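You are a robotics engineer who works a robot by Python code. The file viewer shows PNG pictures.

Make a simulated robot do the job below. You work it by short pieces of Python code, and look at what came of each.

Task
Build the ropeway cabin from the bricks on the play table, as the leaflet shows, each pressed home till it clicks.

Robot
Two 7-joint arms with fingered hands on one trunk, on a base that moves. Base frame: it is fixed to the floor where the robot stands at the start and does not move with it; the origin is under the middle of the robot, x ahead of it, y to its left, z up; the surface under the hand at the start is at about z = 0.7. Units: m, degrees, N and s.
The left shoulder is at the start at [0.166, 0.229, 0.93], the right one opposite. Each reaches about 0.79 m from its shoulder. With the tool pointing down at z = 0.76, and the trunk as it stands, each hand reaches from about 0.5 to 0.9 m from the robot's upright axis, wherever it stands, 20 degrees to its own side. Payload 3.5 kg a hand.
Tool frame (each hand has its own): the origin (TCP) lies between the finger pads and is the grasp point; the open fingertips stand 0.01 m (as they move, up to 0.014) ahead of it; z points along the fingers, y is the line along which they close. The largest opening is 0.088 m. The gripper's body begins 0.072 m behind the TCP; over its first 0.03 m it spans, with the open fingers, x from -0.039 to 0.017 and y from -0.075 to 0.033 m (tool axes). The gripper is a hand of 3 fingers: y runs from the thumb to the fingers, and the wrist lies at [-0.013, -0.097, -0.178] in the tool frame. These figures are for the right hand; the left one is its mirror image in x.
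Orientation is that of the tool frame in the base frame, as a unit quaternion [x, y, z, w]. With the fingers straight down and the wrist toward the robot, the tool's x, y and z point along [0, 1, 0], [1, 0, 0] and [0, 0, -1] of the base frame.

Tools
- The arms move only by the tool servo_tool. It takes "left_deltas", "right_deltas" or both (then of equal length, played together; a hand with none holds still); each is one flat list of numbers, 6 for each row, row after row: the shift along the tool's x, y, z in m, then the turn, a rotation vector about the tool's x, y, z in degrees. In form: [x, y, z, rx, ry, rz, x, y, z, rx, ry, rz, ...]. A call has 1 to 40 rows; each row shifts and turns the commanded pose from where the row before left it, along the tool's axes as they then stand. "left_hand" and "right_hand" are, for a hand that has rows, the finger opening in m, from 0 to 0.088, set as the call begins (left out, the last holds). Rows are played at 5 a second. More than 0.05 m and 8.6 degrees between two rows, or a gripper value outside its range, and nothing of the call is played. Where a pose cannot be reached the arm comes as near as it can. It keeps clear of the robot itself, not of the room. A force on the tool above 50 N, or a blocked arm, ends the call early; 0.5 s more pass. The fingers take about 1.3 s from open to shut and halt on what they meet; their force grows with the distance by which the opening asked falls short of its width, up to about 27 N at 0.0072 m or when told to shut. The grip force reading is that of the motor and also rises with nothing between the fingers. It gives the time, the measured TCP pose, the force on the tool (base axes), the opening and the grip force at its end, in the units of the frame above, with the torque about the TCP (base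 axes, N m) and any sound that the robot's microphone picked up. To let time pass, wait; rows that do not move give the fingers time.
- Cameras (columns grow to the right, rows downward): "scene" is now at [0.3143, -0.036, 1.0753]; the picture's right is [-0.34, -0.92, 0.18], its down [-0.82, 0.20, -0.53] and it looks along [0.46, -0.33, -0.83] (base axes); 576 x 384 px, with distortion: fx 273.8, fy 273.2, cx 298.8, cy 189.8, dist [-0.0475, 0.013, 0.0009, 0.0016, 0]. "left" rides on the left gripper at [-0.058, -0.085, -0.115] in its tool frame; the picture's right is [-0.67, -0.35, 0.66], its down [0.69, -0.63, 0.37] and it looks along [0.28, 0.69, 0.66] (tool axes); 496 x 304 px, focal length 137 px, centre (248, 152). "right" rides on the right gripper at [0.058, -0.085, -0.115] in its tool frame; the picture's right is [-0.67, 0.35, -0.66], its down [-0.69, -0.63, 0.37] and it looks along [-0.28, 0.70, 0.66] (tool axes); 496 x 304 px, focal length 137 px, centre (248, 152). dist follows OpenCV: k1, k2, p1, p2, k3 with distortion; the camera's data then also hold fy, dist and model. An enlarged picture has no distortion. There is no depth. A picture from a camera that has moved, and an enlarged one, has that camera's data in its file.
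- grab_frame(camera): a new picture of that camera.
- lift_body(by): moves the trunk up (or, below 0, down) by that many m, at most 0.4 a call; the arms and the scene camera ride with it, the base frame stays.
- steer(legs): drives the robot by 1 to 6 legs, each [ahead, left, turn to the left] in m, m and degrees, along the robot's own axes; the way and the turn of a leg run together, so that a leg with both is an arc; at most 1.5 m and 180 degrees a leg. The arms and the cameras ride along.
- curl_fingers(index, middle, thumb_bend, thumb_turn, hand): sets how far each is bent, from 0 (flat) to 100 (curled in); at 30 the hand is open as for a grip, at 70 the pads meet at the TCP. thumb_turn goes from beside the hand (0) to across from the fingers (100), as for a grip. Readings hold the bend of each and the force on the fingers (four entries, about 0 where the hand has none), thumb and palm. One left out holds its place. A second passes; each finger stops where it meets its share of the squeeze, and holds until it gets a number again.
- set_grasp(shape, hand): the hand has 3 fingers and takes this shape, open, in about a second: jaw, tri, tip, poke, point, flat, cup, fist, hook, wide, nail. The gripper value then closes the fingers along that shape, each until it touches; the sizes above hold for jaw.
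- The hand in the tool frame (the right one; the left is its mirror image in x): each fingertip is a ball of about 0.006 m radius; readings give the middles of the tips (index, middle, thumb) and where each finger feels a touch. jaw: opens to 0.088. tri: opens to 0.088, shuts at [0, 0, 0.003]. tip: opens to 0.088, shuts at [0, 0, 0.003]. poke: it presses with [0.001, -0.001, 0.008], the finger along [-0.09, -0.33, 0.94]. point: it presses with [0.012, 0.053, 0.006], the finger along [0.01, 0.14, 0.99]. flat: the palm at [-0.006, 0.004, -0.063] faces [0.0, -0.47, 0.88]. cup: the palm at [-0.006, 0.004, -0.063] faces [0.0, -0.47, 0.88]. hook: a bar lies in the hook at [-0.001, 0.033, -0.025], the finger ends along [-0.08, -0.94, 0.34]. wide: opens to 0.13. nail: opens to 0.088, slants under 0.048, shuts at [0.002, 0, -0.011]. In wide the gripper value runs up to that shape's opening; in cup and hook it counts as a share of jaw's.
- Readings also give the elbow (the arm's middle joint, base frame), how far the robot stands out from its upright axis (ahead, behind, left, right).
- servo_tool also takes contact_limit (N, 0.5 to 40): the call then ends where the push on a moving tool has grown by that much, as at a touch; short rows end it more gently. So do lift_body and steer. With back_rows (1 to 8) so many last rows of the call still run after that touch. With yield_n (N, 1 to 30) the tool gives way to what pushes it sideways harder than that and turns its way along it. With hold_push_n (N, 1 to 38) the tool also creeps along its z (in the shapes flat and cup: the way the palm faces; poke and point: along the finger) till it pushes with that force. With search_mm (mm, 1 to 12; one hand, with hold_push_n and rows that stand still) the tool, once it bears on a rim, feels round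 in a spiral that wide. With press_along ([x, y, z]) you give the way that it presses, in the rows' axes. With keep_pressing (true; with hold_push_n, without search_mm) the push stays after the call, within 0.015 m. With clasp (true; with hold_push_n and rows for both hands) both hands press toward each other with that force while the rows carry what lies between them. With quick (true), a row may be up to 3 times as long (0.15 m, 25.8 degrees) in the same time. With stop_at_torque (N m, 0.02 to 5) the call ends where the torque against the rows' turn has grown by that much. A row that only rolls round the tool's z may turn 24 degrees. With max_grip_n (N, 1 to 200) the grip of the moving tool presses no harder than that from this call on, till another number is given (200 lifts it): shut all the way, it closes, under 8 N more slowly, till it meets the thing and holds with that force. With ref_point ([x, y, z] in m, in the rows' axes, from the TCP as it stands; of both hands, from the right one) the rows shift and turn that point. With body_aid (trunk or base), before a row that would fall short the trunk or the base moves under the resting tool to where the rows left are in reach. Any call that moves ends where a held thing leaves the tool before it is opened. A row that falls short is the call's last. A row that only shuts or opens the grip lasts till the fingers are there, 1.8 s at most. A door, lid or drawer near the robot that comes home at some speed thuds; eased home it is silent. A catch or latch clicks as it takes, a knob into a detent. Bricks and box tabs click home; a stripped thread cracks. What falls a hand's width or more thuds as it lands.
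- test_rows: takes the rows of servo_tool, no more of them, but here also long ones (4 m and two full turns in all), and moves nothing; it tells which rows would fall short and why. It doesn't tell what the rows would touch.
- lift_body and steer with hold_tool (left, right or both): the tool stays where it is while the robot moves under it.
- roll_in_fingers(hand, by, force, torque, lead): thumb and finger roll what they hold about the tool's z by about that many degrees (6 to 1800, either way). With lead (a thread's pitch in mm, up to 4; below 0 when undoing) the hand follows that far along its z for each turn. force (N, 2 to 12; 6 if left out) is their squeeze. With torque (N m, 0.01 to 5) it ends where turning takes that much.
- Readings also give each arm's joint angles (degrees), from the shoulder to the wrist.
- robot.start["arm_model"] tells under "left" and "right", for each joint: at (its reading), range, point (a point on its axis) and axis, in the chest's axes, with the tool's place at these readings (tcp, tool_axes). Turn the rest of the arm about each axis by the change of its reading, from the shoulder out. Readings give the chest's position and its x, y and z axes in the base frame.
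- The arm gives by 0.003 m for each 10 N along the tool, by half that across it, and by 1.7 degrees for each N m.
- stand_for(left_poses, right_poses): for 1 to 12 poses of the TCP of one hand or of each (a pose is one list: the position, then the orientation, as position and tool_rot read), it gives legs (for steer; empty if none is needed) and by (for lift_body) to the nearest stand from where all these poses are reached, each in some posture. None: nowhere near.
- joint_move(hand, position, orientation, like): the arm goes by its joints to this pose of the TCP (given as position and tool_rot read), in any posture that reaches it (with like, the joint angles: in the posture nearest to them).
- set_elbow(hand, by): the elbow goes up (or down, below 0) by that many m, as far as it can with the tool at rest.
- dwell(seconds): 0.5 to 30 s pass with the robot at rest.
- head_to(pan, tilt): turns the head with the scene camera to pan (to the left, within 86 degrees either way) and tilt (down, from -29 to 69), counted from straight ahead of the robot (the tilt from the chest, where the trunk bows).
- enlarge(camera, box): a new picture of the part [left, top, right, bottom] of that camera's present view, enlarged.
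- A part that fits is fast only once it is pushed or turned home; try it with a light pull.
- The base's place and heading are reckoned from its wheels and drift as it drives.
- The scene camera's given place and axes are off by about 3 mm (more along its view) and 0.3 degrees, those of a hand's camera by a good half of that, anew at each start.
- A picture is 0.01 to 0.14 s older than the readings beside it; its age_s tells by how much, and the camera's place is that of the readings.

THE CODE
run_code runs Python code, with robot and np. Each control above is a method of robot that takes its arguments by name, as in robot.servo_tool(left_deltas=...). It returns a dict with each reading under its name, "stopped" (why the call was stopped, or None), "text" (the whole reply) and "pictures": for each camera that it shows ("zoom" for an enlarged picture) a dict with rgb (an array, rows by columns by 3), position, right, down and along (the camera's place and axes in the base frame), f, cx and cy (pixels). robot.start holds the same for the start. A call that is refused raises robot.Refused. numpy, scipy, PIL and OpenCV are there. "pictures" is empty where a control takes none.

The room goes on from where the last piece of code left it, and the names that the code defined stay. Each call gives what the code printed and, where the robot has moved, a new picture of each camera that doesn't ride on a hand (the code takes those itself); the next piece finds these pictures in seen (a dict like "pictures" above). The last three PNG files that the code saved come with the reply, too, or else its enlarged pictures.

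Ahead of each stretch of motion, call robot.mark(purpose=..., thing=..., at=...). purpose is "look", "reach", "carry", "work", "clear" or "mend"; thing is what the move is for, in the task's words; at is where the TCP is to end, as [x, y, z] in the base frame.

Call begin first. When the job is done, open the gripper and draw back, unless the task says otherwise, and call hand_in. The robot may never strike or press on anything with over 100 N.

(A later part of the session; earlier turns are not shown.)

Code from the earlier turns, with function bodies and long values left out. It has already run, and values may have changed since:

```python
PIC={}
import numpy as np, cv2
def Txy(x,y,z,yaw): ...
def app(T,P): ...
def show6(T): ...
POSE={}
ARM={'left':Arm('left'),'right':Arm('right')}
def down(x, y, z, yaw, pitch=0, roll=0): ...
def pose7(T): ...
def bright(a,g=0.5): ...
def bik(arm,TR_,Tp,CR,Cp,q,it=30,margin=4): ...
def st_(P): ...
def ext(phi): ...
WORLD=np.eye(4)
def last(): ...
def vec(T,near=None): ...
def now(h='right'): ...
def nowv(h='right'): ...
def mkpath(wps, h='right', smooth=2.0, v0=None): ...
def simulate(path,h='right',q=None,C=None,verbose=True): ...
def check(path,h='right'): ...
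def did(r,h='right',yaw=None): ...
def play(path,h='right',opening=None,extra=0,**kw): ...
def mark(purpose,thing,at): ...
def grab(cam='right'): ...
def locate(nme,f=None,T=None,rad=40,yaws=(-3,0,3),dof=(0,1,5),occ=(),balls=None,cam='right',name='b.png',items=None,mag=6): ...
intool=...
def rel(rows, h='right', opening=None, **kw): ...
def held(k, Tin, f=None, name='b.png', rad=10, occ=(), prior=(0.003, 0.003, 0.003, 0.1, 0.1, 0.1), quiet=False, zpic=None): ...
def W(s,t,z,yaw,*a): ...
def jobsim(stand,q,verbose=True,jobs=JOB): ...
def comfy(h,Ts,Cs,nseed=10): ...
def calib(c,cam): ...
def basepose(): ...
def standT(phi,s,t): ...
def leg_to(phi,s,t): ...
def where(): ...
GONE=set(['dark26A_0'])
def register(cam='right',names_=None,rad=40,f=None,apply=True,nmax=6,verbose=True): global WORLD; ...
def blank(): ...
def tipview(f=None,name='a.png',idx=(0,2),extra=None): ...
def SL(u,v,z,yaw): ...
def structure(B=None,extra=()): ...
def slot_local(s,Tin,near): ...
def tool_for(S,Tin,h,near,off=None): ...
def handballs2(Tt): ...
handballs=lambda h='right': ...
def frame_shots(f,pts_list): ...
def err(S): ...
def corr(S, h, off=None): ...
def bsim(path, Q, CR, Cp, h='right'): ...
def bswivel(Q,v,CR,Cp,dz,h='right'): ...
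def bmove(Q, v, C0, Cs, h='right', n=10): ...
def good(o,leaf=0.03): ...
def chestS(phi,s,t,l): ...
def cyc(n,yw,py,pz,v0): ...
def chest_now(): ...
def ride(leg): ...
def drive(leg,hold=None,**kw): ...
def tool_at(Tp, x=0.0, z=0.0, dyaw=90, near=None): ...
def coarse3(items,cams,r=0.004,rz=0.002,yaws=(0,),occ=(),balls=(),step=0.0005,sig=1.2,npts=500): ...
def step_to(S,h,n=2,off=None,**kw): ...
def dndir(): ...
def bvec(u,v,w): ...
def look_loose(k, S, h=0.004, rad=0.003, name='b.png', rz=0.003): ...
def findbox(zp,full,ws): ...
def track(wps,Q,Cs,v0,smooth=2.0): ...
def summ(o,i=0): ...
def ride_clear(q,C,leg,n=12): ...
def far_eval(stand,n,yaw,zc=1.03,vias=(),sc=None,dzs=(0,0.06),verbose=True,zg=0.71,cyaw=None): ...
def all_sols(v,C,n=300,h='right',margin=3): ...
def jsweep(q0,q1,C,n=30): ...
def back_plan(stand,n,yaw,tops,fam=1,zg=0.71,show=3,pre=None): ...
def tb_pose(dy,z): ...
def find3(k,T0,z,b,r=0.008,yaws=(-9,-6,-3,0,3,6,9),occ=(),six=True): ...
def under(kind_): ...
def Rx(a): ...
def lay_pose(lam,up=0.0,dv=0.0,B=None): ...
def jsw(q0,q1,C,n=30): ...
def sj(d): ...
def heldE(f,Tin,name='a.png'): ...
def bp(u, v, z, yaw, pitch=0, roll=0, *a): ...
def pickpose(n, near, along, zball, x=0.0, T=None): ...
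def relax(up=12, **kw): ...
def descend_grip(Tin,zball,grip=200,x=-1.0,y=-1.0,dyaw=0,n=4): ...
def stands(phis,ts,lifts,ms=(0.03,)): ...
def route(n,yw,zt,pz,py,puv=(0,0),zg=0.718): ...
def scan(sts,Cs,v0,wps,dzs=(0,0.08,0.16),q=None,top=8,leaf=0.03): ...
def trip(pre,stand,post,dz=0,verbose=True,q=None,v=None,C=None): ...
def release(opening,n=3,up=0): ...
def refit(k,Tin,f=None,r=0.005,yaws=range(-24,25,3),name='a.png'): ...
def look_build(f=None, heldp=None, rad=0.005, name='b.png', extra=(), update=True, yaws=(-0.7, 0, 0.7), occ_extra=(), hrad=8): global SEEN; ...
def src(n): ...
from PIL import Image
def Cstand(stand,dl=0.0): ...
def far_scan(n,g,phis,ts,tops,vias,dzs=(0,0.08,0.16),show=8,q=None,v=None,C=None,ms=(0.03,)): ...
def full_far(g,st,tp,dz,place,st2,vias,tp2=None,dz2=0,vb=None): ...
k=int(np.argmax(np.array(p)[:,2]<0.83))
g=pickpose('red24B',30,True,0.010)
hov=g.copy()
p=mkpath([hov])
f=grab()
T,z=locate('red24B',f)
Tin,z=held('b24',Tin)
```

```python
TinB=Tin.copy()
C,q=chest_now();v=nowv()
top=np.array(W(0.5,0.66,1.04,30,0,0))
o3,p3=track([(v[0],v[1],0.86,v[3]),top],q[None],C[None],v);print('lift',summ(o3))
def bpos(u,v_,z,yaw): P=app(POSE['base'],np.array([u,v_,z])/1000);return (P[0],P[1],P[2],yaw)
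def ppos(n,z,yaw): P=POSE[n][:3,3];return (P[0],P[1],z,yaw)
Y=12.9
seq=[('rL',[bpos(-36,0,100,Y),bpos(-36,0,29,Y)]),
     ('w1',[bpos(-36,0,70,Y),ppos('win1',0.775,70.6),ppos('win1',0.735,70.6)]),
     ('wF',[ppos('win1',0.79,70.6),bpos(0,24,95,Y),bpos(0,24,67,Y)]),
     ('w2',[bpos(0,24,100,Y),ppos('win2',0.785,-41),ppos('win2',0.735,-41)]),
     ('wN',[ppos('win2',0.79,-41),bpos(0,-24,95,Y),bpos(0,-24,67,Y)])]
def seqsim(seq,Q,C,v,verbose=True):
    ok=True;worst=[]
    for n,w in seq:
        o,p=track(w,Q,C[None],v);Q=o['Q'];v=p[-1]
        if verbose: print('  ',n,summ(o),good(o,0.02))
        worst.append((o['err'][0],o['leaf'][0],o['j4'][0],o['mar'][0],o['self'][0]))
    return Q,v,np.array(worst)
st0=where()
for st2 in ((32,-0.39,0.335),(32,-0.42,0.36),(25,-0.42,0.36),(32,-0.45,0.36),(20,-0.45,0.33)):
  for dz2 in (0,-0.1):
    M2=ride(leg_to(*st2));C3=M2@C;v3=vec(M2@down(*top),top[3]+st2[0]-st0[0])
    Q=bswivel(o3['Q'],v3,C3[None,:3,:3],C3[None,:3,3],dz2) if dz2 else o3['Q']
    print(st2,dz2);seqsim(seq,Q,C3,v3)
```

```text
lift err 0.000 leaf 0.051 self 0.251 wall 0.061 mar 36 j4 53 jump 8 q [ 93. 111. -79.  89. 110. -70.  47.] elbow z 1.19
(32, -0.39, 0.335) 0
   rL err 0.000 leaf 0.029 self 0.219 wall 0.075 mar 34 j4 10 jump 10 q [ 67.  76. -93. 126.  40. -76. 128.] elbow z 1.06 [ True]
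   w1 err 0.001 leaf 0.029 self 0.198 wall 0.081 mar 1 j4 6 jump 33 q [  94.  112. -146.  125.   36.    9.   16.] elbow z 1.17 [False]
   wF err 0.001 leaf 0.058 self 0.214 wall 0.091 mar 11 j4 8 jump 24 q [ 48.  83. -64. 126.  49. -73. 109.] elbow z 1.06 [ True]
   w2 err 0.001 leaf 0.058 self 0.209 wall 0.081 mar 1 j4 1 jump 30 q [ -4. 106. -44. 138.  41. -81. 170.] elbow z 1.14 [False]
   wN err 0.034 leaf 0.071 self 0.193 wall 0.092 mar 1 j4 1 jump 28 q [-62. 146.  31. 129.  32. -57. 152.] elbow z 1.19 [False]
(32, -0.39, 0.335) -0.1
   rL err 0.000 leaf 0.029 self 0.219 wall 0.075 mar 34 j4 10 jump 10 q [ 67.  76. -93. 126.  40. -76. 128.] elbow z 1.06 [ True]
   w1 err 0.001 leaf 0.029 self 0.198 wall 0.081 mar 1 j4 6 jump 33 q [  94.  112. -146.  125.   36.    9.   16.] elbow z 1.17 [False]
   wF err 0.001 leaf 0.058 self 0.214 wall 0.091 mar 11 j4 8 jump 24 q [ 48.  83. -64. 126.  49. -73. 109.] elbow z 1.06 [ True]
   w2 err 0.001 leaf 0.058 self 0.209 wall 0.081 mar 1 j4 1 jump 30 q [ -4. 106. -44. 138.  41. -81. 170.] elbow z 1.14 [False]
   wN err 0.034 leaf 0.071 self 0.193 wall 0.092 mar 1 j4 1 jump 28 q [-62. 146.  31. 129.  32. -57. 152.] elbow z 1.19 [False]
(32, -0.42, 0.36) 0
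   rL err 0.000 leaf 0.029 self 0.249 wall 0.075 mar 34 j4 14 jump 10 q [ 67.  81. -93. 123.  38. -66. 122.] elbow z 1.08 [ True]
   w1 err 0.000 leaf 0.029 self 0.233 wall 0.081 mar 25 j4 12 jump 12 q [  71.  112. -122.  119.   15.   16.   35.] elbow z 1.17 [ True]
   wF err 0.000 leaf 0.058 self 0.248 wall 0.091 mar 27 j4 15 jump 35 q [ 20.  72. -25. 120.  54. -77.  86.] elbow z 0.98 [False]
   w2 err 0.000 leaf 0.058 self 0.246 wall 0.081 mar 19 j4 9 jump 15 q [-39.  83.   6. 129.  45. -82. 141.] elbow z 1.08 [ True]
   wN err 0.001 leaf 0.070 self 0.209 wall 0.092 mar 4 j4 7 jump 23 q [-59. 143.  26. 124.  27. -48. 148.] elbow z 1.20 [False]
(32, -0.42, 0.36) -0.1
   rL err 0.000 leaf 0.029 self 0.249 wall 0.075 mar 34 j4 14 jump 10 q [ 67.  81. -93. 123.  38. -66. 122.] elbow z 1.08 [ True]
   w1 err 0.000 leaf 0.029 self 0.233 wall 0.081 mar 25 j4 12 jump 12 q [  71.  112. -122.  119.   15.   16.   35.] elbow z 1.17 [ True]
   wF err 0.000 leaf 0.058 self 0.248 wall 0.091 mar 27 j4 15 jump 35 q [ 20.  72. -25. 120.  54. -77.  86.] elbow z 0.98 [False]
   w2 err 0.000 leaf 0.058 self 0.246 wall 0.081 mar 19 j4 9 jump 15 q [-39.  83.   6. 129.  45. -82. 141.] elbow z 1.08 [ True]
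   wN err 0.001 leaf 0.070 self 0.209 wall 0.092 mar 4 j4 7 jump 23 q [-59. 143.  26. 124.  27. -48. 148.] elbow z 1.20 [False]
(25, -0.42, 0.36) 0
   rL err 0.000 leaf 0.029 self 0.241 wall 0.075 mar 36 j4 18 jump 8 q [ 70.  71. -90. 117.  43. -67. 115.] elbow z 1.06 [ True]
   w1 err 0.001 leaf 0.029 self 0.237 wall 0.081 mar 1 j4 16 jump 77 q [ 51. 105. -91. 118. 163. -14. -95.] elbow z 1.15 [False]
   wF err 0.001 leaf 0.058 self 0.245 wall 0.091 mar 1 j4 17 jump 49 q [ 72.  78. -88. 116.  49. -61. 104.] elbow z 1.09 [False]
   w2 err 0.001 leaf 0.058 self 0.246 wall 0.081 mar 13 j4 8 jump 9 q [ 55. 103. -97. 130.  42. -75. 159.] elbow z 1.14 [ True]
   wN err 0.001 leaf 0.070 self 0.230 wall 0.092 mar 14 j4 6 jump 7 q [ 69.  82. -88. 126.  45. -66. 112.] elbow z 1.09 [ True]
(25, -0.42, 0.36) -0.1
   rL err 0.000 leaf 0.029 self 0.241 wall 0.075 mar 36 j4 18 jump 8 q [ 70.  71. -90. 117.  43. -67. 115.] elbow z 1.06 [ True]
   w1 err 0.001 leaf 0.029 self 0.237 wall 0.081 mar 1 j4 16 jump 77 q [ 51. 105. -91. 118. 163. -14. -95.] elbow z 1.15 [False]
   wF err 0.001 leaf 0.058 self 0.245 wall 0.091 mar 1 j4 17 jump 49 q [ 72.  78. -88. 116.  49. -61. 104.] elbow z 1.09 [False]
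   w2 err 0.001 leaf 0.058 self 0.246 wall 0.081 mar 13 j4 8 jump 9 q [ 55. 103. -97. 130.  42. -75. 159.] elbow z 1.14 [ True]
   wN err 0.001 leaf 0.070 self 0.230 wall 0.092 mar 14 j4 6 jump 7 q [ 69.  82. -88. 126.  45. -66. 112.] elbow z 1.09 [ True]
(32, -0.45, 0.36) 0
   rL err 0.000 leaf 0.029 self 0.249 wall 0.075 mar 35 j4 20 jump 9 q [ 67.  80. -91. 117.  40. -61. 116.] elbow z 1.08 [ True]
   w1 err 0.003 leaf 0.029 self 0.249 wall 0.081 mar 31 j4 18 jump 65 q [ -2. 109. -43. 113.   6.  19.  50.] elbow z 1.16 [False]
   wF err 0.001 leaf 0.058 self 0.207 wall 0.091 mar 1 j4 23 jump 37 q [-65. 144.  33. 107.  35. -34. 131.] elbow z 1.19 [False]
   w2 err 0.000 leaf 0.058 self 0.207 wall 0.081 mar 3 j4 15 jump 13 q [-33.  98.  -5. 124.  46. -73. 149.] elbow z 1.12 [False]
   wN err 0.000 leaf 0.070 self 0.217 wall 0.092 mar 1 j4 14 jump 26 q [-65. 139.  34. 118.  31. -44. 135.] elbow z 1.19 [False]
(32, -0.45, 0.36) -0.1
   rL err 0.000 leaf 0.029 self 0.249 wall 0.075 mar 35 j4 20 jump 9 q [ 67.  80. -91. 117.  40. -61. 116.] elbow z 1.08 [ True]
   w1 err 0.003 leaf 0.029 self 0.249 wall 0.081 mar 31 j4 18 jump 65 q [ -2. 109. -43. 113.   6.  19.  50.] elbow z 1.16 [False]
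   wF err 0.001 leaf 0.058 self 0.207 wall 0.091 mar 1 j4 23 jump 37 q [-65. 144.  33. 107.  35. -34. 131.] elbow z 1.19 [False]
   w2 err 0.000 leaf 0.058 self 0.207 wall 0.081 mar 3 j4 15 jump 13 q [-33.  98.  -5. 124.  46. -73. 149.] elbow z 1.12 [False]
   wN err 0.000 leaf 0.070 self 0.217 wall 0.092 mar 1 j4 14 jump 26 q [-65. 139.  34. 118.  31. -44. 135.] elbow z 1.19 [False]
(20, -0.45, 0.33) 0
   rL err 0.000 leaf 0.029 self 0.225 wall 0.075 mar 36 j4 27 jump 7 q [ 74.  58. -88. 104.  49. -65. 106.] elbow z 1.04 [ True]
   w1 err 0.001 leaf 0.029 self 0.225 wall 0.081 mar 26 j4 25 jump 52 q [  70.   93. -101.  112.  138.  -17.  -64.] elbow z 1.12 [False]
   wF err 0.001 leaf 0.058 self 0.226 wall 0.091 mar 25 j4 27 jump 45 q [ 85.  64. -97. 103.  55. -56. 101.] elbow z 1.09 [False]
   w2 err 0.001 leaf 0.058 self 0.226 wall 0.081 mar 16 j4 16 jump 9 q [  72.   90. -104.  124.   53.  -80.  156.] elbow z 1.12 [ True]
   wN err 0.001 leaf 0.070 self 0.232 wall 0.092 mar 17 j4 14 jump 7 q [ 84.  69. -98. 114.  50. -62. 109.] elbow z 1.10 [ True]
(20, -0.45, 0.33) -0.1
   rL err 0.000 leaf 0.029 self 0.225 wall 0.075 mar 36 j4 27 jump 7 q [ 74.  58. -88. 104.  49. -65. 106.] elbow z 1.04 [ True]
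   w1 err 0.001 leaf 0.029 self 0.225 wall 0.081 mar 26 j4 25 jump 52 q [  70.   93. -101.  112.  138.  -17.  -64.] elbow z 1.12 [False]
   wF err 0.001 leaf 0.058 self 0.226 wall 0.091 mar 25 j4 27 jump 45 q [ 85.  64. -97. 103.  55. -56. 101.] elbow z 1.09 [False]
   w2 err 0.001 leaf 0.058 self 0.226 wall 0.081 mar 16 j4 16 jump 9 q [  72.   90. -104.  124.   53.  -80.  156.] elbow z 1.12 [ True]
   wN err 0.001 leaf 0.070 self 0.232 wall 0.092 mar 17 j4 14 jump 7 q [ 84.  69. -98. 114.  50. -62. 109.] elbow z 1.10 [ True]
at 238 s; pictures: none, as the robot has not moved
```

```python
qlow=np.array([33.6,94.5,-2.4,84,103.3,-89.4,52.7])
def startq(st2,v3,C3,q0_):
    arm=ARM['right'];T=down(*v3)
    q,e=bik(arm,T[None,:3,:3],T[None,:3,3],C3[None,:3,:3],C3[None,:3,3],q0_[None],it=40,margin=3);return q
for st2 in ((32,-0.39,0.335),(32,-0.42,0.36),(25,-0.42,0.36),(32,-0.45,0.36),(20,-0.45,0.33),(25,-0.44,0.30)):
    M2=ride(leg_to(*st2));C3=M2@C;v3=vec(M2@down(*top),top[3]+st2[0]-st0[0])
    Q=startq(st2,v3,C3,qlow)
    print(st2,Q[0].round(0));seqsim(seq,Q,C3,v3)
```

```text
(32, -0.39, 0.335) [ 23.  98.   5.  85. 106. -86.  52.]
   rL err 0.000 leaf 0.029 self 0.219 wall 0.075 mar 49 j4 12 jump 9 q [ 24.  61. -37. 125.  45. -90.  99.] elbow z 0.93 [ True]
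   w1 err 0.053 leaf 0.029 self 0.198 wall 0.079 mar 1 j4 8 jump 55 q [-49. 119.  -5. 124. -94. -19. 171.] elbow z 1.18 [False]
   wF err 0.022 leaf 0.059 self 0.201 wall 0.092 mar 1 j4 10 jump 37 q [-65. 146.  36. 118.  36. -49. 141.] elbow z 1.19 [False]
   w2 err 0.312 leaf 0.058 self 0.203 wall 0.097 mar 1 j4 1 jump 14 q [-65.  96.  27. 143.  50. -86. 163.] elbow z 1.15 [False]
   wN err 0.003 leaf 0.070 self 0.193 wall 0.094 mar 1 j4 2 jump 15 q [-64. 144.  34. 128.  33. -58. 149.] elbow z 1.19 [False]
(32, -0.42, 0.36) [ 23.  98.   5.  85. 106. -86.  52.]
   rL err 0.000 leaf 0.029 self 0.234 wall 0.075 mar 49 j4 16 jump 8 q [ 20.  63. -31. 121.  46. -82.  91.] elbow z 0.94 [ True]
   w1 err 0.001 leaf 0.029 self 0.233 wall 0.081 mar 1 j4 14 jump 57 q [-51. 100.   9. 116. 163. -16. -95.] elbow z 1.14 [False]
   wF err 0.001 leaf 0.058 self 0.210 wall 0.091 mar 1 j4 19 jump 49 q [-65. 143.  34. 114.  33. -41. 135.] elbow z 1.19 [False]
   w2 err 0.000 leaf 0.058 self 0.211 wall 0.081 mar 4 j4 10 jump 11 q [-42.  95.   1. 129.  43. -76. 151.] elbow z 1.12 [False]
   wN err 0.001 leaf 0.070 self 0.217 wall 0.092 mar 1 j4 8 jump 15 q [-65. 138.  33. 124.  30. -50. 141.] elbow z 1.19 [False]
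(25, -0.42, 0.36) [ 23.  98.   5.  85. 106. -86.  52.]
   rL err 0.000 leaf 0.029 self 0.221 wall 0.075 mar 49 j4 20 jump 7 q [ 31.  56. -38. 116.  47. -84.  87.] elbow z 0.92 [ True]
   w1 err 0.000 leaf 0.029 self 0.222 wall 0.081 mar 16 j4 17 jump 53 q [  8. 103. -43. 117. 144. -17. -75.] elbow z 1.13 [False]
   wF err 0.000 leaf 0.058 self 0.237 wall 0.091 mar 8 j4 19 jump 48 q [ 34.  64. -36. 115.  55. -80.  83.] elbow z 0.96 [False]
   w2 err 0.000 leaf 0.058 self 0.239 wall 0.081 mar 25 j4 10 jump 11 q [-12.  91. -19. 128.  49. -84. 144.] elbow z 1.08 [ True]
   wN err 0.000 leaf 0.070 self 0.230 wall 0.092 mar 24 j4 8 jump 11 q [ 27.  68. -34. 125.  53. -83.  89.] elbow z 0.97 [ True]
(32, -0.45, 0.36) [ 23.  98.   5.  85. 106. -86.  52.]
   rL err 0.000 leaf 0.029 self 0.233 wall 0.075 mar 49 j4 22 jump 7 q [ 22.  62. -29. 115.  48. -79.  85.] elbow z 0.94 [ True]
   w1 err 0.001 leaf 0.029 self 0.235 wall 0.081 mar 6 j4 20 jump 18 q [-60. 117.   9. 109.  30.  23.  28.] elbow z 1.17 [False]
   wF err 0.001 leaf 0.058 self 0.240 wall 0.091 mar 23 j4 23 jump 22 q [ 23.  71. -26. 114.  56. -75.  80.] elbow z 0.98 [ True]
   w2 err 0.001 leaf 0.058 self 0.249 wall 0.081 mar 24 j4 15 jump 16 q [-34.  87.   2. 124.  48. -79. 139.] elbow z 1.08 [ True]
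   wN err 0.000 leaf 0.070 self 0.210 wall 0.092 mar 4 j4 13 jump 16 q [-61. 143.  27. 118.  27. -42. 143.] elbow z 1.20 [False]
(20, -0.45, 0.33) [ 23.  98.   5.  85. 106. -86.  52.]
   rL err 0.000 leaf 0.029 self 0.203 wall 0.075 mar 49 j4 28 jump 7 q [ 44.  46. -44. 103.  48. -84.  81.] elbow z 0.91 [ True]
   w1 err 0.001 leaf 0.029 self 0.204 wall 0.081 mar 51 j4 26 jump 21 q [ 20.  86. -38. 110. 112. -38. -35.] elbow z 1.05 [ True]
   wF err 0.001 leaf 0.058 self 0.224 wall 0.091 mar 50 j4 27 jump 19 q [ 51.  55. -48. 102.  57. -78.  80.] elbow z 0.96 [ True]
   w2 err 0.001 leaf 0.058 self 0.225 wall 0.081 mar 31 j4 17 jump 10 q [ 20.  83. -40. 123.  56. -94. 141.] elbow z 1.03 [ True]
   wN err 0.001 leaf 0.070 self 0.230 wall 0.092 mar 31 j4 15 jump 8 q [ 46.  59. -47. 113.  55. -83.  87.] elbow z 0.96 [ True]
(25, -0.44, 0.3) [ 23.  98.   5.  85. 106. -86.  52.]
   rL err 0.000 leaf 0.029 self 0.207 wall 0.075 mar 49 j4 26 jump 7 q [ 41.  48. -44. 107.  48. -87.  89.] elbow z 0.91 [ True]
   w1 err 0.001 leaf 0.029 self 0.209 wall 0.081 mar 50 j4 21 jump 24 q [ 19.  93. -44. 117. 106. -25. -31.] elbow z 1.08 [ True]
   wF err 0.001 leaf 0.058 self 0.228 wall 0.091 mar 47 j4 21 jump 23 q [ 48.  58. -47. 107.  56. -82.  87.] elbow z 0.97 [ True]
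   w2 err 0.001 leaf 0.058 self 0.230 wall 0.081 mar 22 j4 12 jump 10 q [ 16.  86. -40. 128.  57. -98. 150.] elbow z 1.05 [ True]
   wN err 0.001 leaf 0.070 self 0.231 wall 0.092 mar 22 j4 10 jump 9 q [ 43.  61. -46. 117.  54. -87.  94.] elbow z 0.96 [ True]
at 238 s; pictures: none, as the robot has not moved
```

```python
sts=[(ph,s,t) for ph in (10,15,20,25) for s in (-0.42,-0.45,-0.48) for t in (0.24,0.28,0.32,0.36)]
Cs=[];Qs=[];rows=[]
for st2 in sts:
    M2=ride(leg_to(*st2));C3=M2@C;v3=vec(M2@down(*top),top[3]+st2[0]-st0[0])
    Q=startq(st2,v3,C3,qlow);vv=v3;J=0;mar=99;j4=99;ok=True;sf=1
    for n,w in seq:
        o,p=track(w,Q,C3[None],vv);Q=o['Q'];vv=p[-1];J=max(J,o['jump'][0]);mar=min(mar,o['mar'][0]);j4=min(j4,o['j4'][0]);ok&=bool(good(o,0.02)[0]);sf=min(sf,o['self'][0])
    rows.append((J,st2,round(mar),round(j4),ok,round(sf,2),round(-st2[1]-ext(st2[0]),3),st_(v3[:3]).round(2)))
for r_ in sorted(rows,key=lambda x:x[0])[:20]:print(r_)
```

```text
(np.float64(13.2541534386121), (10, -0.48, 0.24), 32, 32, True, np.float64(0.15), np.float64(0.265), array([ 0.12, -0.24,  1.04]))
(np.float64(13.794291061262959), (10, -0.48, 0.28), 37, 30, True, np.float64(0.17), np.float64(0.265), array([ 0.12, -0.2 ,  1.04]))
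(np.float64(13.923882966785547), (10, -0.45, 0.24), 25, 26, True, np.float64(0.16), np.float64(0.235), array([ 0.15, -0.24,  1.04]))
(np.float64(14.16721684665379), (15, -0.48, 0.24), 28, 28, True, np.float64(0.17), np.float64(0.262), array([ 0.16, -0.19,  1.04]))
(np.float64(14.26848915812513), (10, -0.42, 0.24), 18, 19, True, np.float64(0.16), np.float64(0.205), array([ 0.18, -0.24,  1.04]))
(np.float64(14.322109948113184), (10, -0.48, 0.32), 43, 29, True, np.float64(0.18), np.float64(0.265), array([ 0.12, -0.16,  1.04]))
(np.float64(14.729201070825901), (15, -0.45, 0.24), 22, 21, True, np.float64(0.17), np.float64(0.232), array([ 0.19, -0.19,  1.04]))
(np.float64(14.813270329462732), (10, -0.48, 0.36), 48, 30, True, np.float64(0.18), np.float64(0.265), array([ 0.12, -0.12,  1.04]))
(np.float64(14.822250046659622), (10, -0.45, 0.28), 31, 24, True, np.float64(0.17), np.float64(0.235), array([ 0.15, -0.2 ,  1.04]))
(np.float64(14.874088263577686), (15, -0.42, 0.24), 15, 15, True, np.float64(0.17), np.float64(0.202), array([ 0.22, -0.19,  1.04]))
(np.float64(15.027288063331708), (15, -0.48, 0.28), 34, 26, True, np.float64(0.18), np.float64(0.262), array([ 0.16, -0.15,  1.04]))
(np.float64(15.307647910915502), (20, -0.48, 0.24), 25, 23, True, np.float64(0.18), np.float64(0.256), array([ 0.19, -0.13,  1.04]))
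(np.float64(15.51660004372529), (20, -0.42, 0.24), 12, 11, True, np.float64(0.18), np.float64(0.196), array([ 0.25, -0.13,  1.04]))
(np.float64(15.521605470498425), (10, -0.45, 0.32), 37, 23, True, np.float64(0.18), np.float64(0.235), array([ 0.15, -0.16,  1.04]))
(np.float64(15.576462269468816), (10, -0.42, 0.28), 25, 17, True, np.float64(0.17), np.float64(0.205), array([ 0.18, -0.2 ,  1.04]))
(np.float64(15.612168192615998), (15, -0.48, 0.32), 39, 25, True, np.float64(0.19), np.float64(0.262), array([ 0.16, -0.11,  1.04]))
(np.float64(15.707339547691152), (20, -0.45, 0.24), 19, 17, True, np.float64(0.18), np.float64(0.226), array([ 0.22, -0.13,  1.04]))
(np.float64(16.03090026534667), (25, -0.42, 0.24), 10, 7, False, np.float64(0.19), np.float64(0.191), array([ 0.28, -0.07,  1.04]))
(np.float64(16.034754375708694), (10, -0.45, 0.36), 43, 23, True, np.float64(0.19), np.float64(0.235), array([ 0.15, -0.12,  1.04]))
(np.float64(16.096069471608292), (15, -0.45, 0.28), 28, 19, True, np.float64(0.18), np.float64(0.232), array([ 0.19, -0.15,  1.04]))
at 238 s; pictures: none, as the robot has not moved
```

```python
ps=robot.start['pictures'];print(ps.keys())
for k,n in (('scene','a.png'),('right','b.png')):
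    im=Image.fromarray(bright(ps[k],2.0)['rgb'] if isinstance(bright(ps[k],2.0),dict) else bright(ps[k],2.0));im.resize((im.width*2,im.height*2),Image.BICUBIC).save(n)
print(st_(np.array([0,0,0])),[k for k in PIC.keys()][:40])
```

```text
dict_keys(['scene', 'right', 'left'])
Traceback (most recent call last):
  File "code196", line 4, in <module>
    im=Image.fromarray(bright(ps[k],2.0)['rgb'] if isinstance(bright(ps[k],2.0),dict) else bright(ps[k],2.0));im.resize((im.width*2,im.height*2),Image.BICUBIC).save(n)
                                                              ~~~~~~^^^^^^^^^^^
  File "code14", line 4, in bright
    def bright(a,g=0.5): return np.clip(255*(a/255.)**g,0,255).astype(np.uint8)
                                             ~^~~~~
TypeError: unsupported operand type(s) for /: 'dict' and 'float'
at 238 s; pictures: none, as the robot has not moved
```

```python
for k,n in (('scene','a.png'),('right','b.png'),('left','c.png')):
    im=Image.fromarray(bright(ps[k]['rgb'],0.6));im.resize((im.width*2,im.height*2),Image.BICUBIC).save(n)
print(st_(np.array([0,0,0])),[k for k in PIC.keys()][:60])
```

```text
[-0.27974977  0.44861238  0.        ] ['s0', 's1', 'leaf_tiles', 'Rz0', 'Lz0', 'st', 's2']
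at 238 s; pictures: a.png, b.png, c.png
```

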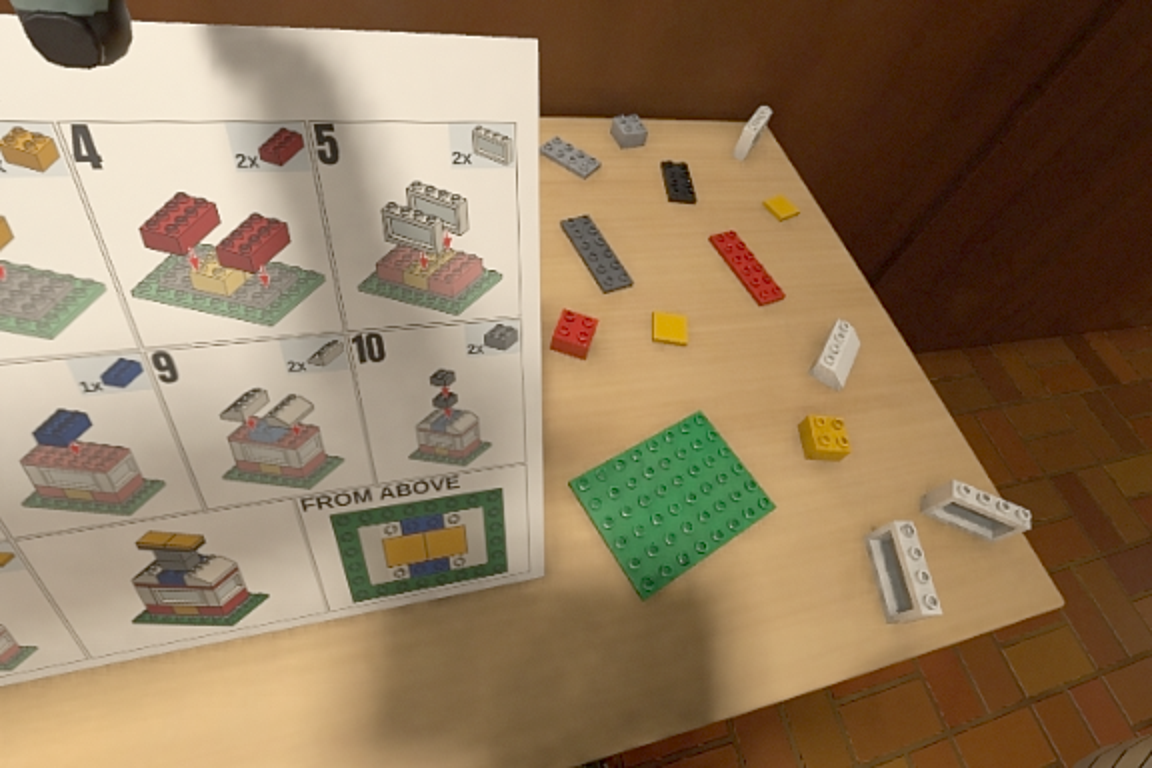

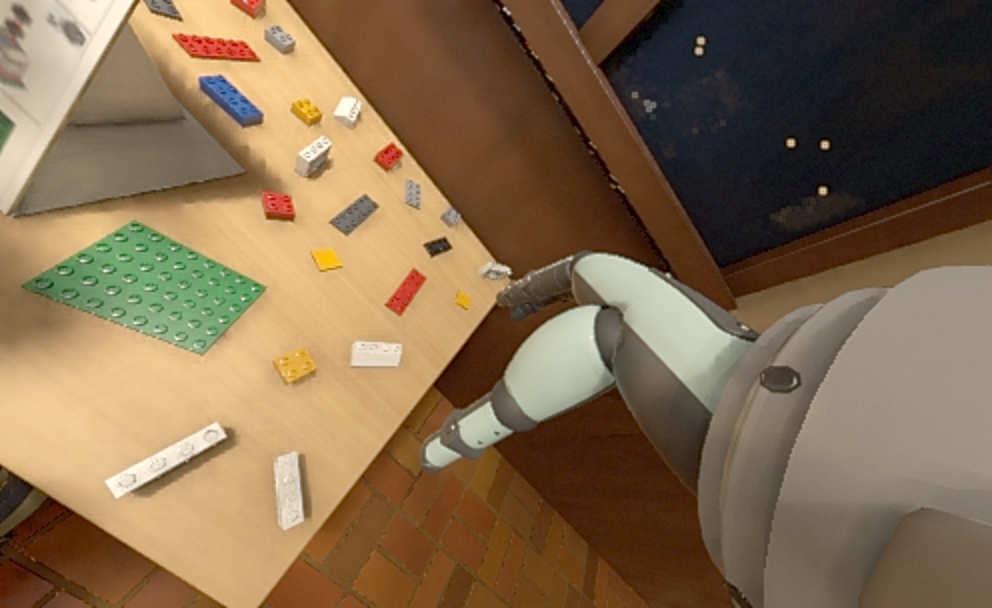

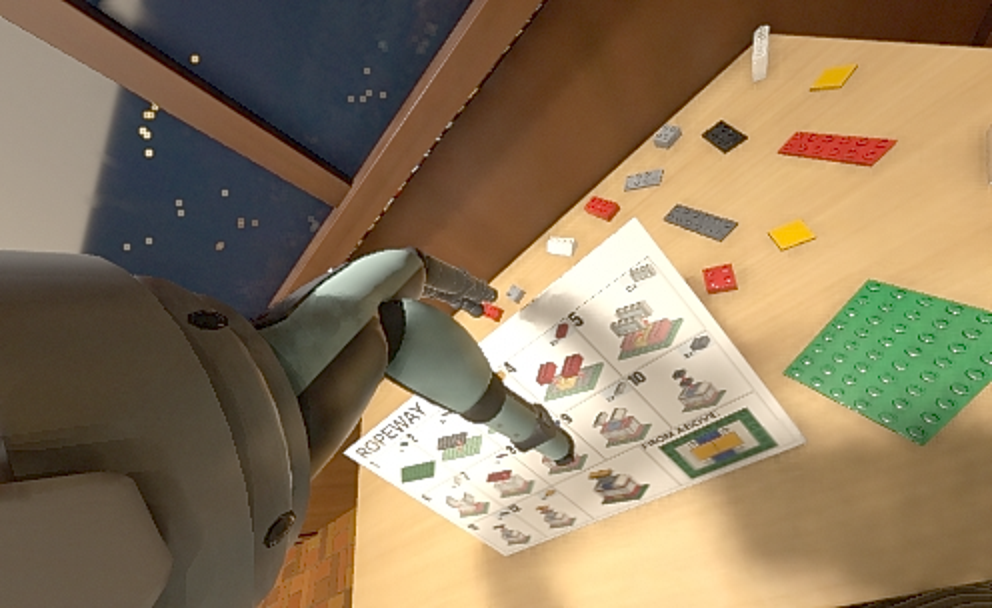

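```python
GONE.add('red24B') if isinstance(GONE,set) else GONE.append('red24B')
print('left tcp',last()['left_position'] if 'left_position' in last() else [k for k in last() if 'left' in k])
S=slot_local('rL',Tin,12.9);tgt=tool_for(S,Tin,0.010,12.9,off=None);print(tgt)
mark('carry','second red 2x4 brick',tgt[:3])
v=nowv();p=mkpath([(v[0],v[1],0.86,v[3]),W(0.5,0.66,1.03,30,0,0)]);check(p);r=play(p)
st2=(18,-0.45,0.33);leg=leg_to(*st2);C,q=chest_now();print(leg,ride_clear(q,C,leg))
```

```text
left tcp [0.3029, 0.4351, 1.1767]
[ 0.40104076 -0.1638003   0.73909455 12.48756624  0.19242939  0.17180856]
sim: rows 10 ikerr 0.0001 leaf 0.051@0 table/wall 0.061 self 0.251 jointmargin 36(j2) q_end [ 92. 111. -79.  89. 109. -68.  47.] elbow [ 0.53  -0.151  1.192]
test: every row is in reach
t=240.1 stop=None | tcp [ 797.4  120.2 1026.5] ypr [30.31 -0.16 -0.04] | F [0.0, 0.0, 0.4] M [0.0, -0.02, 0.02] | open 0.0591 grip 11.8 ff [7.4, 4.2, 0.1, 0.0, 11.6, 0.1]
   q [85.7, 111.5, -74.1, 90.3, 109.4, -66.7, 46.6] elbow [0.5207, -0.1562, 1.1949] clear [0.149, 0.091, 0.251] chest [0.053, 0.0799, 1.0963] tips [[0.0047, 0.0333, 0.0031], [-0.0084, 0.0355, 0.003], [0.0, -0.0358, 0.0021]]
   * right_touch : [[0.0048, 0.0306, 0.0027], [-0.0094, 0.0308, 0.0031], [0.0002, -0.0315, 0.0026]]
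   * right joints allow a turn about the tool's z of : [120.0, -60.0]
[-0.2712542100745684, -0.015237922367174724, -42.400411187242824] [0.149 0.091 0.03 ]
at 240 s; pictures: scene
```

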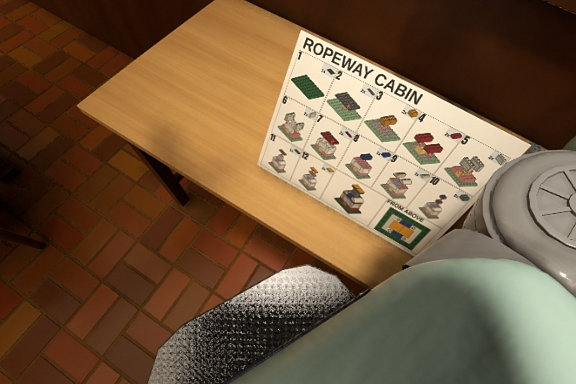

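```python
r=drive(leg)
f=grab();register(f=f);Image.fromarray(f['rgb']).resize((992,608),Image.BICUBIC).save('a.png')
C,q=chest_now();print(where())
pre=bpos(-10,0,110,12.9)+(0,0)
for like in ([44,50,-44,103,48,-84,81],[20,65,-25,105,48,-80,75]):
    Q=startq(None,pre,C,np.array(like,float))[0];print(Q.round(0),sj(jsw(q,Q,C)))
```

```text
t=243.0 stop=None | tcp [ 431.4 -563.4 1027.8] ypr [-11.3   0.    0. ] | F [0.1, -0.3, 0.8] M [-0.02, 0.01, 0.0] | open 0.0589 grip 11.7 ff [7.3, 4.1, 0.1, 0.0, 11.4, 0.0]
   q [85.8, 111.3, -74.0, 90.2, 109.4, -66.8, 46.7] elbow [0.0428, -0.5943, 1.1941] clear [0.42, 0.372, 0.251] chest [-0.1501, -0.1012, 1.0969] tips [[0.0047, 0.0333, 0.0031], [-0.0084, 0.0355, 0.003], [0.0, -0.0358, 0.0021]]
   * right_touch : [[0.0049, 0.0312, 0.0037], [-0.0088, 0.0312, 0.0036], [-0.0007, -0.031, 0.0026]]
   stand [18.7   -0.449  0.324]
reg [('win2', 1.02, 0.96, [1.7, 3.3], 0.45), ('slopeA', 1.0, 0.94, [1.2, 4.4], 0.32), ('red26A', 0.87, 0.85, [0.6, 5.0], 0.36), ('tileA', 1.14, 0.97, [0.2, 4.1], 0.31), ('tileB', 1.04, 0.93, [0.9, 5.5], -0.01), ('red22', 0.92, 0.93, [-0.1, 4.5], 0.87)]
shift mm [0.8 4.5] yaw 0.3 resid 0.6
[18.396 -0.448  0.323]
[ 50.  51. -40. 109.  62. -93.  83.] leaf 0.053 tab 0.156 self 0.217 zmin 0.810 dip 0.000 dev 0.047 tilt 11.844 dq 59.803 len 0.454
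[ 45.  46. -32. 109.  61. -98.  78.] leaf 0.053 tab 0.156 self 0.206 zmin 0.810 dip 0.000 dev 0.047 tilt 12.810 dq 65.463 len 0.454
at 243 s; pictures: scene, a.png
```

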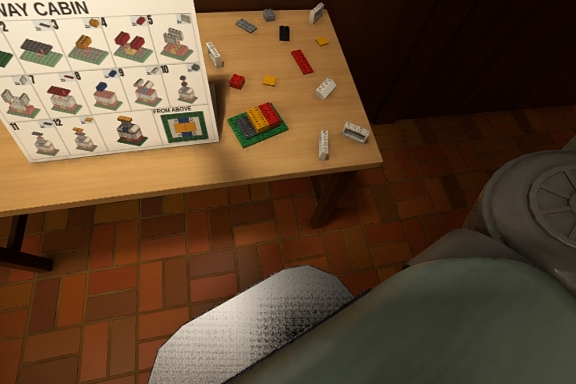

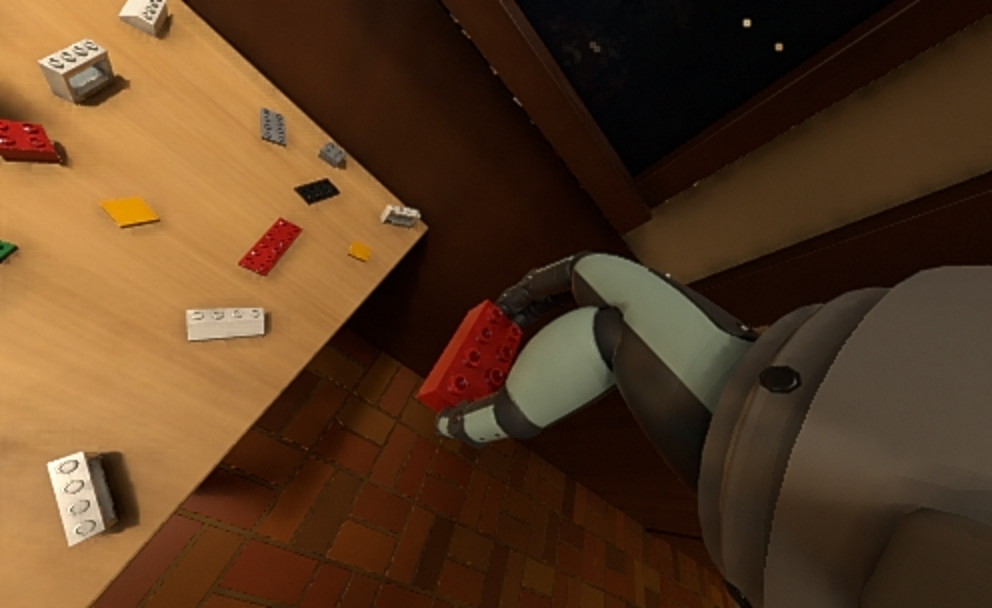

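```python
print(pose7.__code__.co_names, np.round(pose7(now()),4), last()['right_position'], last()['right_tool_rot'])
Tin,z=held('b24',Tin,f)
pre=bpos(-25,0,85,12.6)+(0,0)
Q=startq(None,pre,C,np.array([48,50,-42,105,55,-88,82.]))[0];print(Q.round(0),sj(jsw(q,Q,C)))
```

```text
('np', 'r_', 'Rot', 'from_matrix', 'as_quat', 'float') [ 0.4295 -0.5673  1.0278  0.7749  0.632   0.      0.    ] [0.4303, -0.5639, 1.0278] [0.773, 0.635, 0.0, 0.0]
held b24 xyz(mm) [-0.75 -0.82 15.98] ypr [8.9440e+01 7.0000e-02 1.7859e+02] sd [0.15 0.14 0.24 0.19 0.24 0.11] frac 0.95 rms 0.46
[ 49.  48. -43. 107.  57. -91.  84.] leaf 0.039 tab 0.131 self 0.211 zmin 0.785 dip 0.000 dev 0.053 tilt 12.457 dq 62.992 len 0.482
at 243 s; pictures: b.png
```

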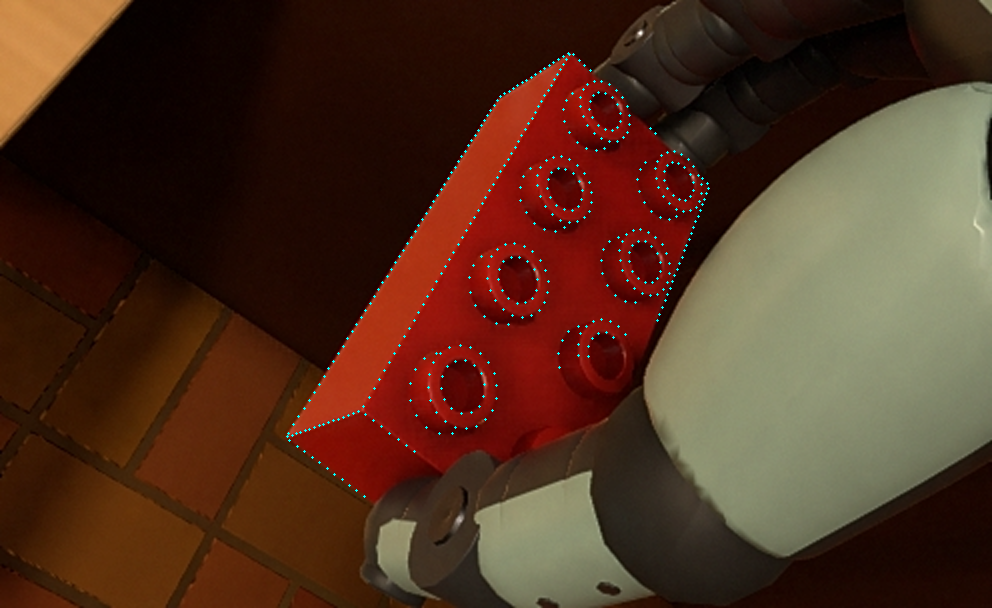

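```python
def jmove(v,like,**kw):
    P=pose7(WORLD@down(*v));r=did(robot.joint_move(hand='right',position=[float(x) for x in P[:3]],orientation=[float(x) for x in P[3:]],like=[float(x) for x in like]),'right',v[3]);return r
r=jmove(pre,Q)
look_build(heldp=('b24',Tin),rad=0.007);Tin=SEEN['Tin'];S=slot_local('rL',Tin,12.9);err(S)
```

```text
t=245.7 stop=None | tcp [ 402.5 -170.2  784.4] ypr [12.67  0.16  0.02] | F [0.6, -0.8, 0.1] M [0.0, 0.03, -0.03] | open 0.0584 grip 12.4 ff [7.1, 4.0, 0.1, 0.0, 11.0, 0.0]
   q [49.2, 48.6, -42.6, 107.3, 57.4, -91.3, 83.6] elbow [0.1743, -0.4538, 0.9395] clear [0.038, 0.13, 0.211] chest [-0.1498, -0.1003, 1.0961] tips [[0.0047, 0.0333, 0.0031], [-0.0084, 0.0355, 0.003], [-0.001, -0.0357, 0.0032]]
   * right_touch : [[0.0045, 0.0306, 0.0038], [-0.0088, 0.0323, 0.0027], [-0.0006, -0.0323, 0.003]]
held b24 xyz(mm) [-1.07 -0.72 16.15] ypr [ 89.15  -0.24 177.93] sd [0.22 0.08 0.28 0.22 0.24 0.12] frac 0.97 rms 0.52
build score 0.91 xyz(mm) [ 406.88 -199.12  701.02] ypr [-77.34  -0.13  -0.08] moved [-0.5 -4.   1. ] sd [0.05 0.04 0.11 0.1  0.11 0.04] frac 0.92 rms 0.63
off slot: u 4.50 v 0.24 up 56.67 mm | tilt about u -0.20 about v -2.09 yaw 0.79 deg
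at 246 s; pictures: scene, b.png
```

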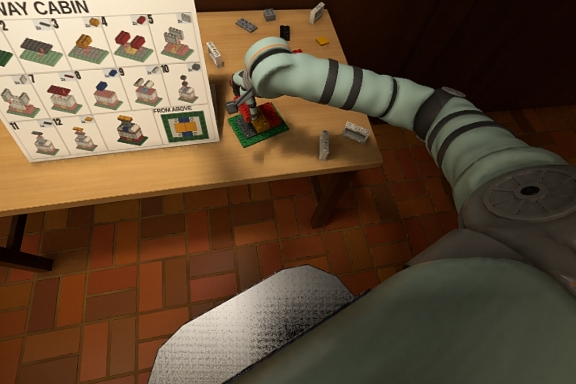

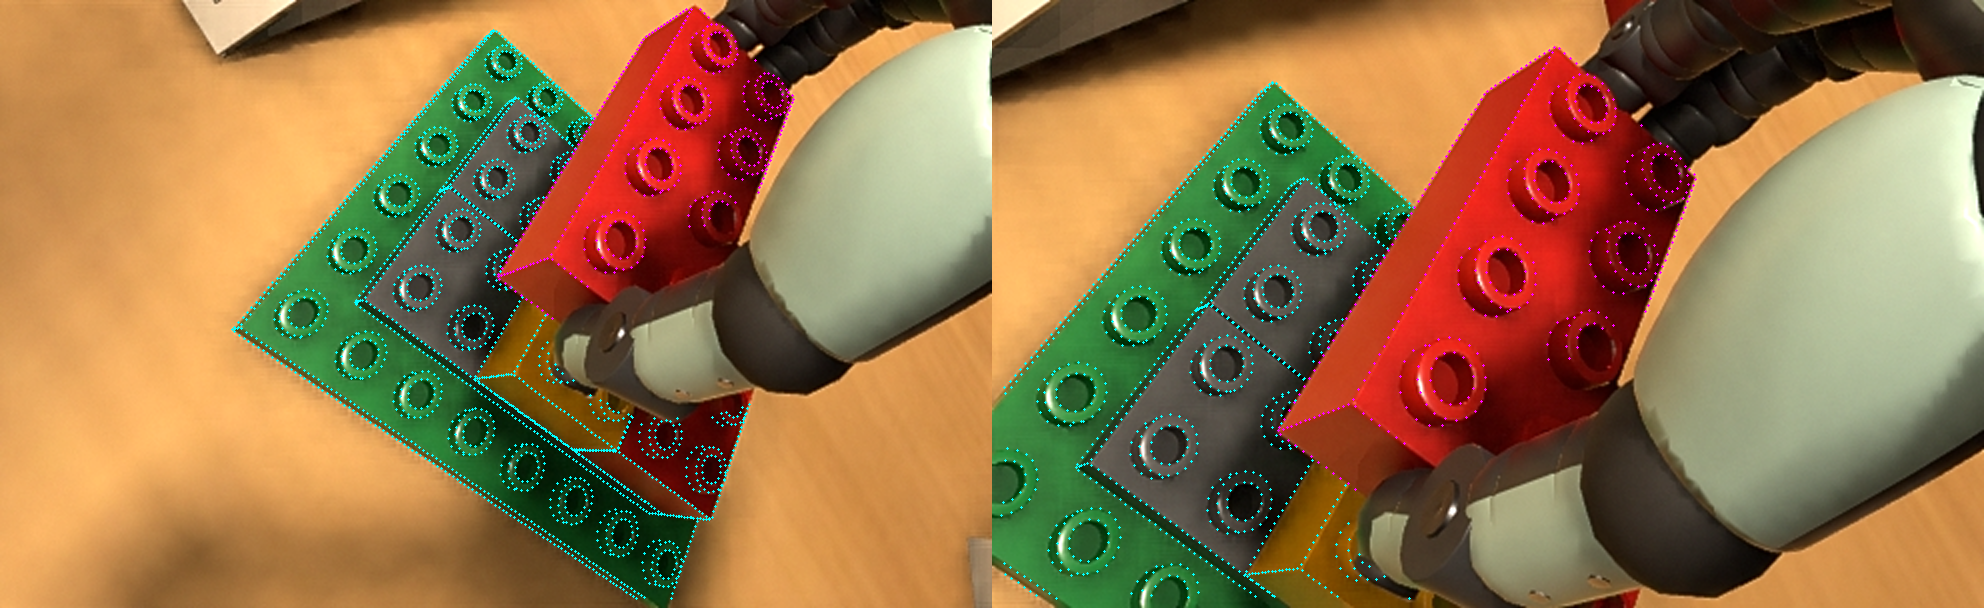

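```python
print(corr(S,0.008).round(2))
for o in ((-0.004,0),(-4,0)):
    try: print(o,corr(S,0.008,o).round(2))
    except Exception as e: print(e)
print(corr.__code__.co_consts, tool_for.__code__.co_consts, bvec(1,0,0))
```

```text
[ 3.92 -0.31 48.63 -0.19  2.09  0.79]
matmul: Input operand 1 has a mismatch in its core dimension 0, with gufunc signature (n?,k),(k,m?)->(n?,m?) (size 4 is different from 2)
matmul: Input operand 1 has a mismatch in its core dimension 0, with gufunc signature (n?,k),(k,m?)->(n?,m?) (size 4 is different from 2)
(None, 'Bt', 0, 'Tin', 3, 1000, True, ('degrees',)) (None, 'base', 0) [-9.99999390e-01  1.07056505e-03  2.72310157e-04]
at 246 s; pictures: none, as the robot has not moved
```

```python
print(corr(S,0.008,Txy(-0.004,0,0,0)).round(2), corr(S,0.008,Txy(0,0.004,0,0)).round(2))
def U(du,dv=0): return Txy(du/1000,dv/1000,0,0)
```

```text
[ 7.92 -0.32 48.63 -0.19  2.09  0.79] [ 3.92  3.69 48.64 -0.19  2.09  0.79]
at 246 s; pictures: none, as the robot has not moved
```

```python
d1=corr(S,0.028,U(-4));d2=corr(S,0.0075,U(-3))
r=rel([d1*0.45,d1*0.55,(d2-d1)*0.7,(d2-d1)*0.3])
look_build(heldp=('b24',Tin),rad=0.004);Tin=SEEN['Tin'];err(S)
```

```text
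t=246.9 stop=None | tcp [ 399.8 -163.3  735.5] ypr [11.78 -0.19  1.77] | F [-1.7, -0.2, 0.4] M [0.03, -0.04, -0.03] | open 0.0584 grip 11.7 ff [7.2, 4.0, 0.1, 0.1, 11.1, 0.1]
   q [45.5, 45.0, -44.6, 102.4, 48.9, -83.1, 82.1] elbow [0.1608, -0.4496, 0.9194] clear [0.035, 0.081, 0.202] chest [-0.1499, -0.1003, 1.0962] tips [[0.0047, 0.0333, 0.0031], [-0.0084, 0.0355, 0.003], [-0.001, -0.0357, 0.0032]]
   * right_touch : [[0.0032, 0.0313, 0.0038], [-0.0092, 0.0315, 0.0028], [-0.0008, -0.0321, 0.0038]]
   * right joints allow a turn about the tool's z of : [110.0, -160.0]
held b24 xyz(mm) [-0.93 -0.91 15.97] ypr [ 89.17  -0.33 178.13] sd [0.19 0.07 0.25 0.21 0.22 0.11] frac 0.97 rms 0.5
build score 0.97 xyz(mm) [ 406.54 -199.67  699.99] ypr [-77.29  -0.3   -0.08] moved [-0.3 -0.6 -0. ] sd [0.05 0.04 0.08 0.09 0.11 0.04] frac 0.9 rms 0.53
off slot: u -4.26 v -0.14 up 8.61 mm | tilt about u -0.14 about v 0.18 yaw -0.06 deg
at 247 s; pictures: scene, b.png
```

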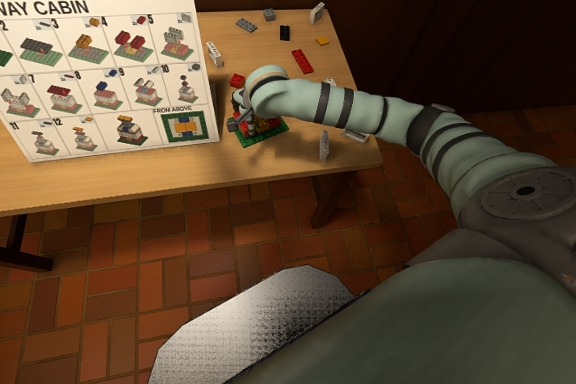

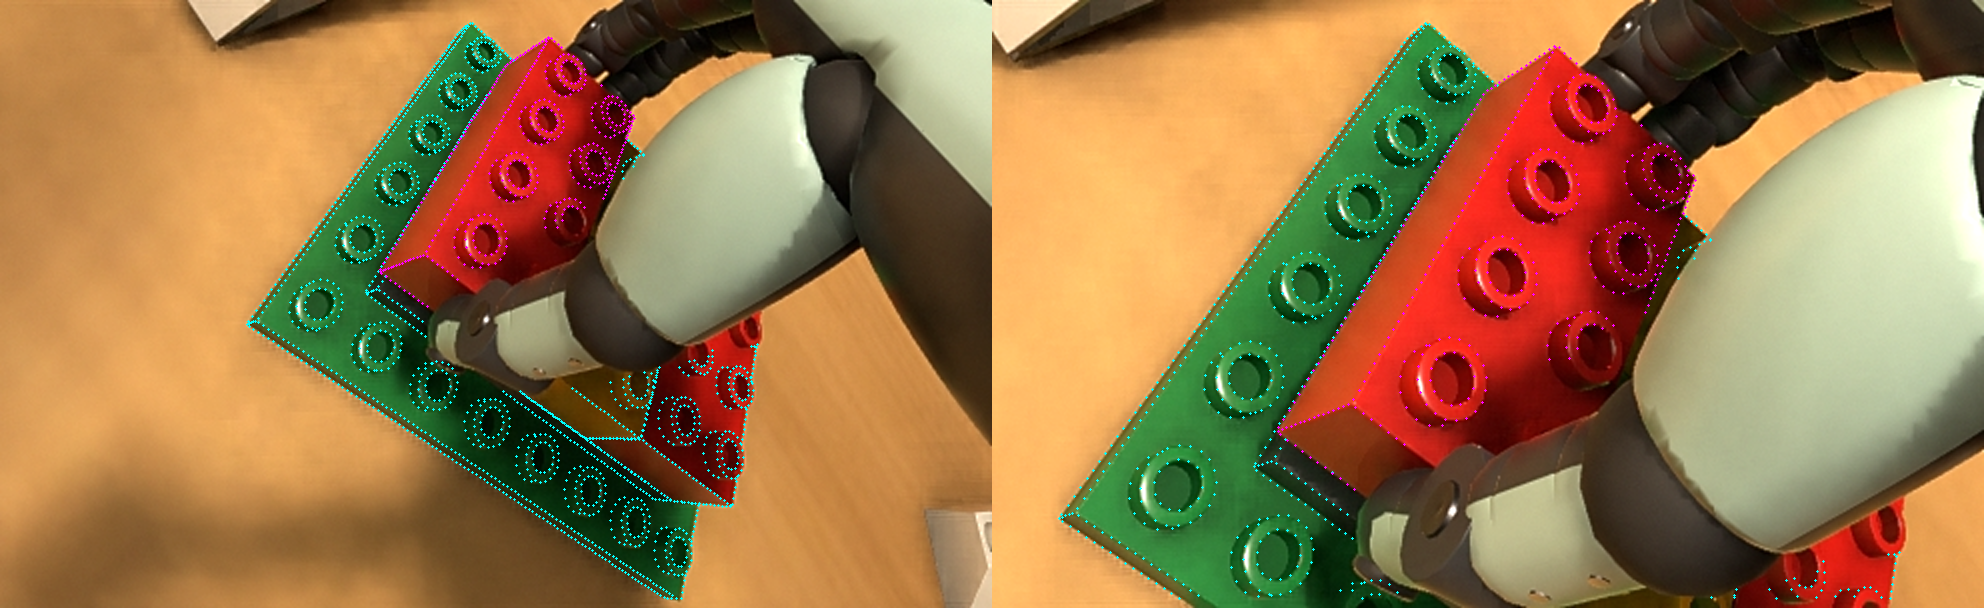

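```python
r=step_to(S,0.0054,n=2,off=U(-0.2))
look_build(heldp=('b24',Tin),rad=0.002,name=None);Tin=SEEN['Tin'];err(S)
```

```text
t=247.7 stop=None | tcp [ 400.1 -166.8  733.5] ypr [11.78 -0.22  2.09] | F [-0.3, 0.5, -0.1] M [0.0, -0.01, 0.01] | open 0.0584 grip 12.1 ff [7.2, 3.9, 0.0, 0.0, 11.2, 0.0]
   q [45.0, 45.4, -44.6, 102.1, 48.5, -82.0, 81.6] elbow [0.159, -0.4524, 0.9185] clear [0.039, 0.079, 0.202] chest [-0.1499, -0.1003, 1.0962] tips [[0.0047, 0.0333, 0.0031], [-0.0084, 0.0355, 0.003], [-0.001, -0.0357, 0.0032]]
   * right_touch : [[0.0042, 0.0315, 0.0028], [-0.0082, 0.032, 0.003], [-0.0008, -0.0321, 0.0027]]
   * right joints allow a turn about the tool's z of : [110.0, -160.0]
held b24 xyz(mm) [-1.03 -0.81 16.05] ypr [ 89.16  -0.28 177.98] sd [0.19 0.07 0.25 0.2  0.22 0.11] frac 0.97 rms 0.48
build score 0.96 xyz(mm) [ 407.11 -198.69  700.83] ypr [-7.729e+01 -1.400e-01  3.000e-02] moved [0.6 1.  0.8] sd [0.05 0.04 0.08 0.09 0.11 0.04] frac 0.88 rms 0.59
off slot: u -0.34 v -0.43 up 4.98 mm | tilt about u -0.04 about v 0.11 yaw -0.07 deg
at 248 s; pictures: scene, 839_zoom.png, 840_zoom.png
```

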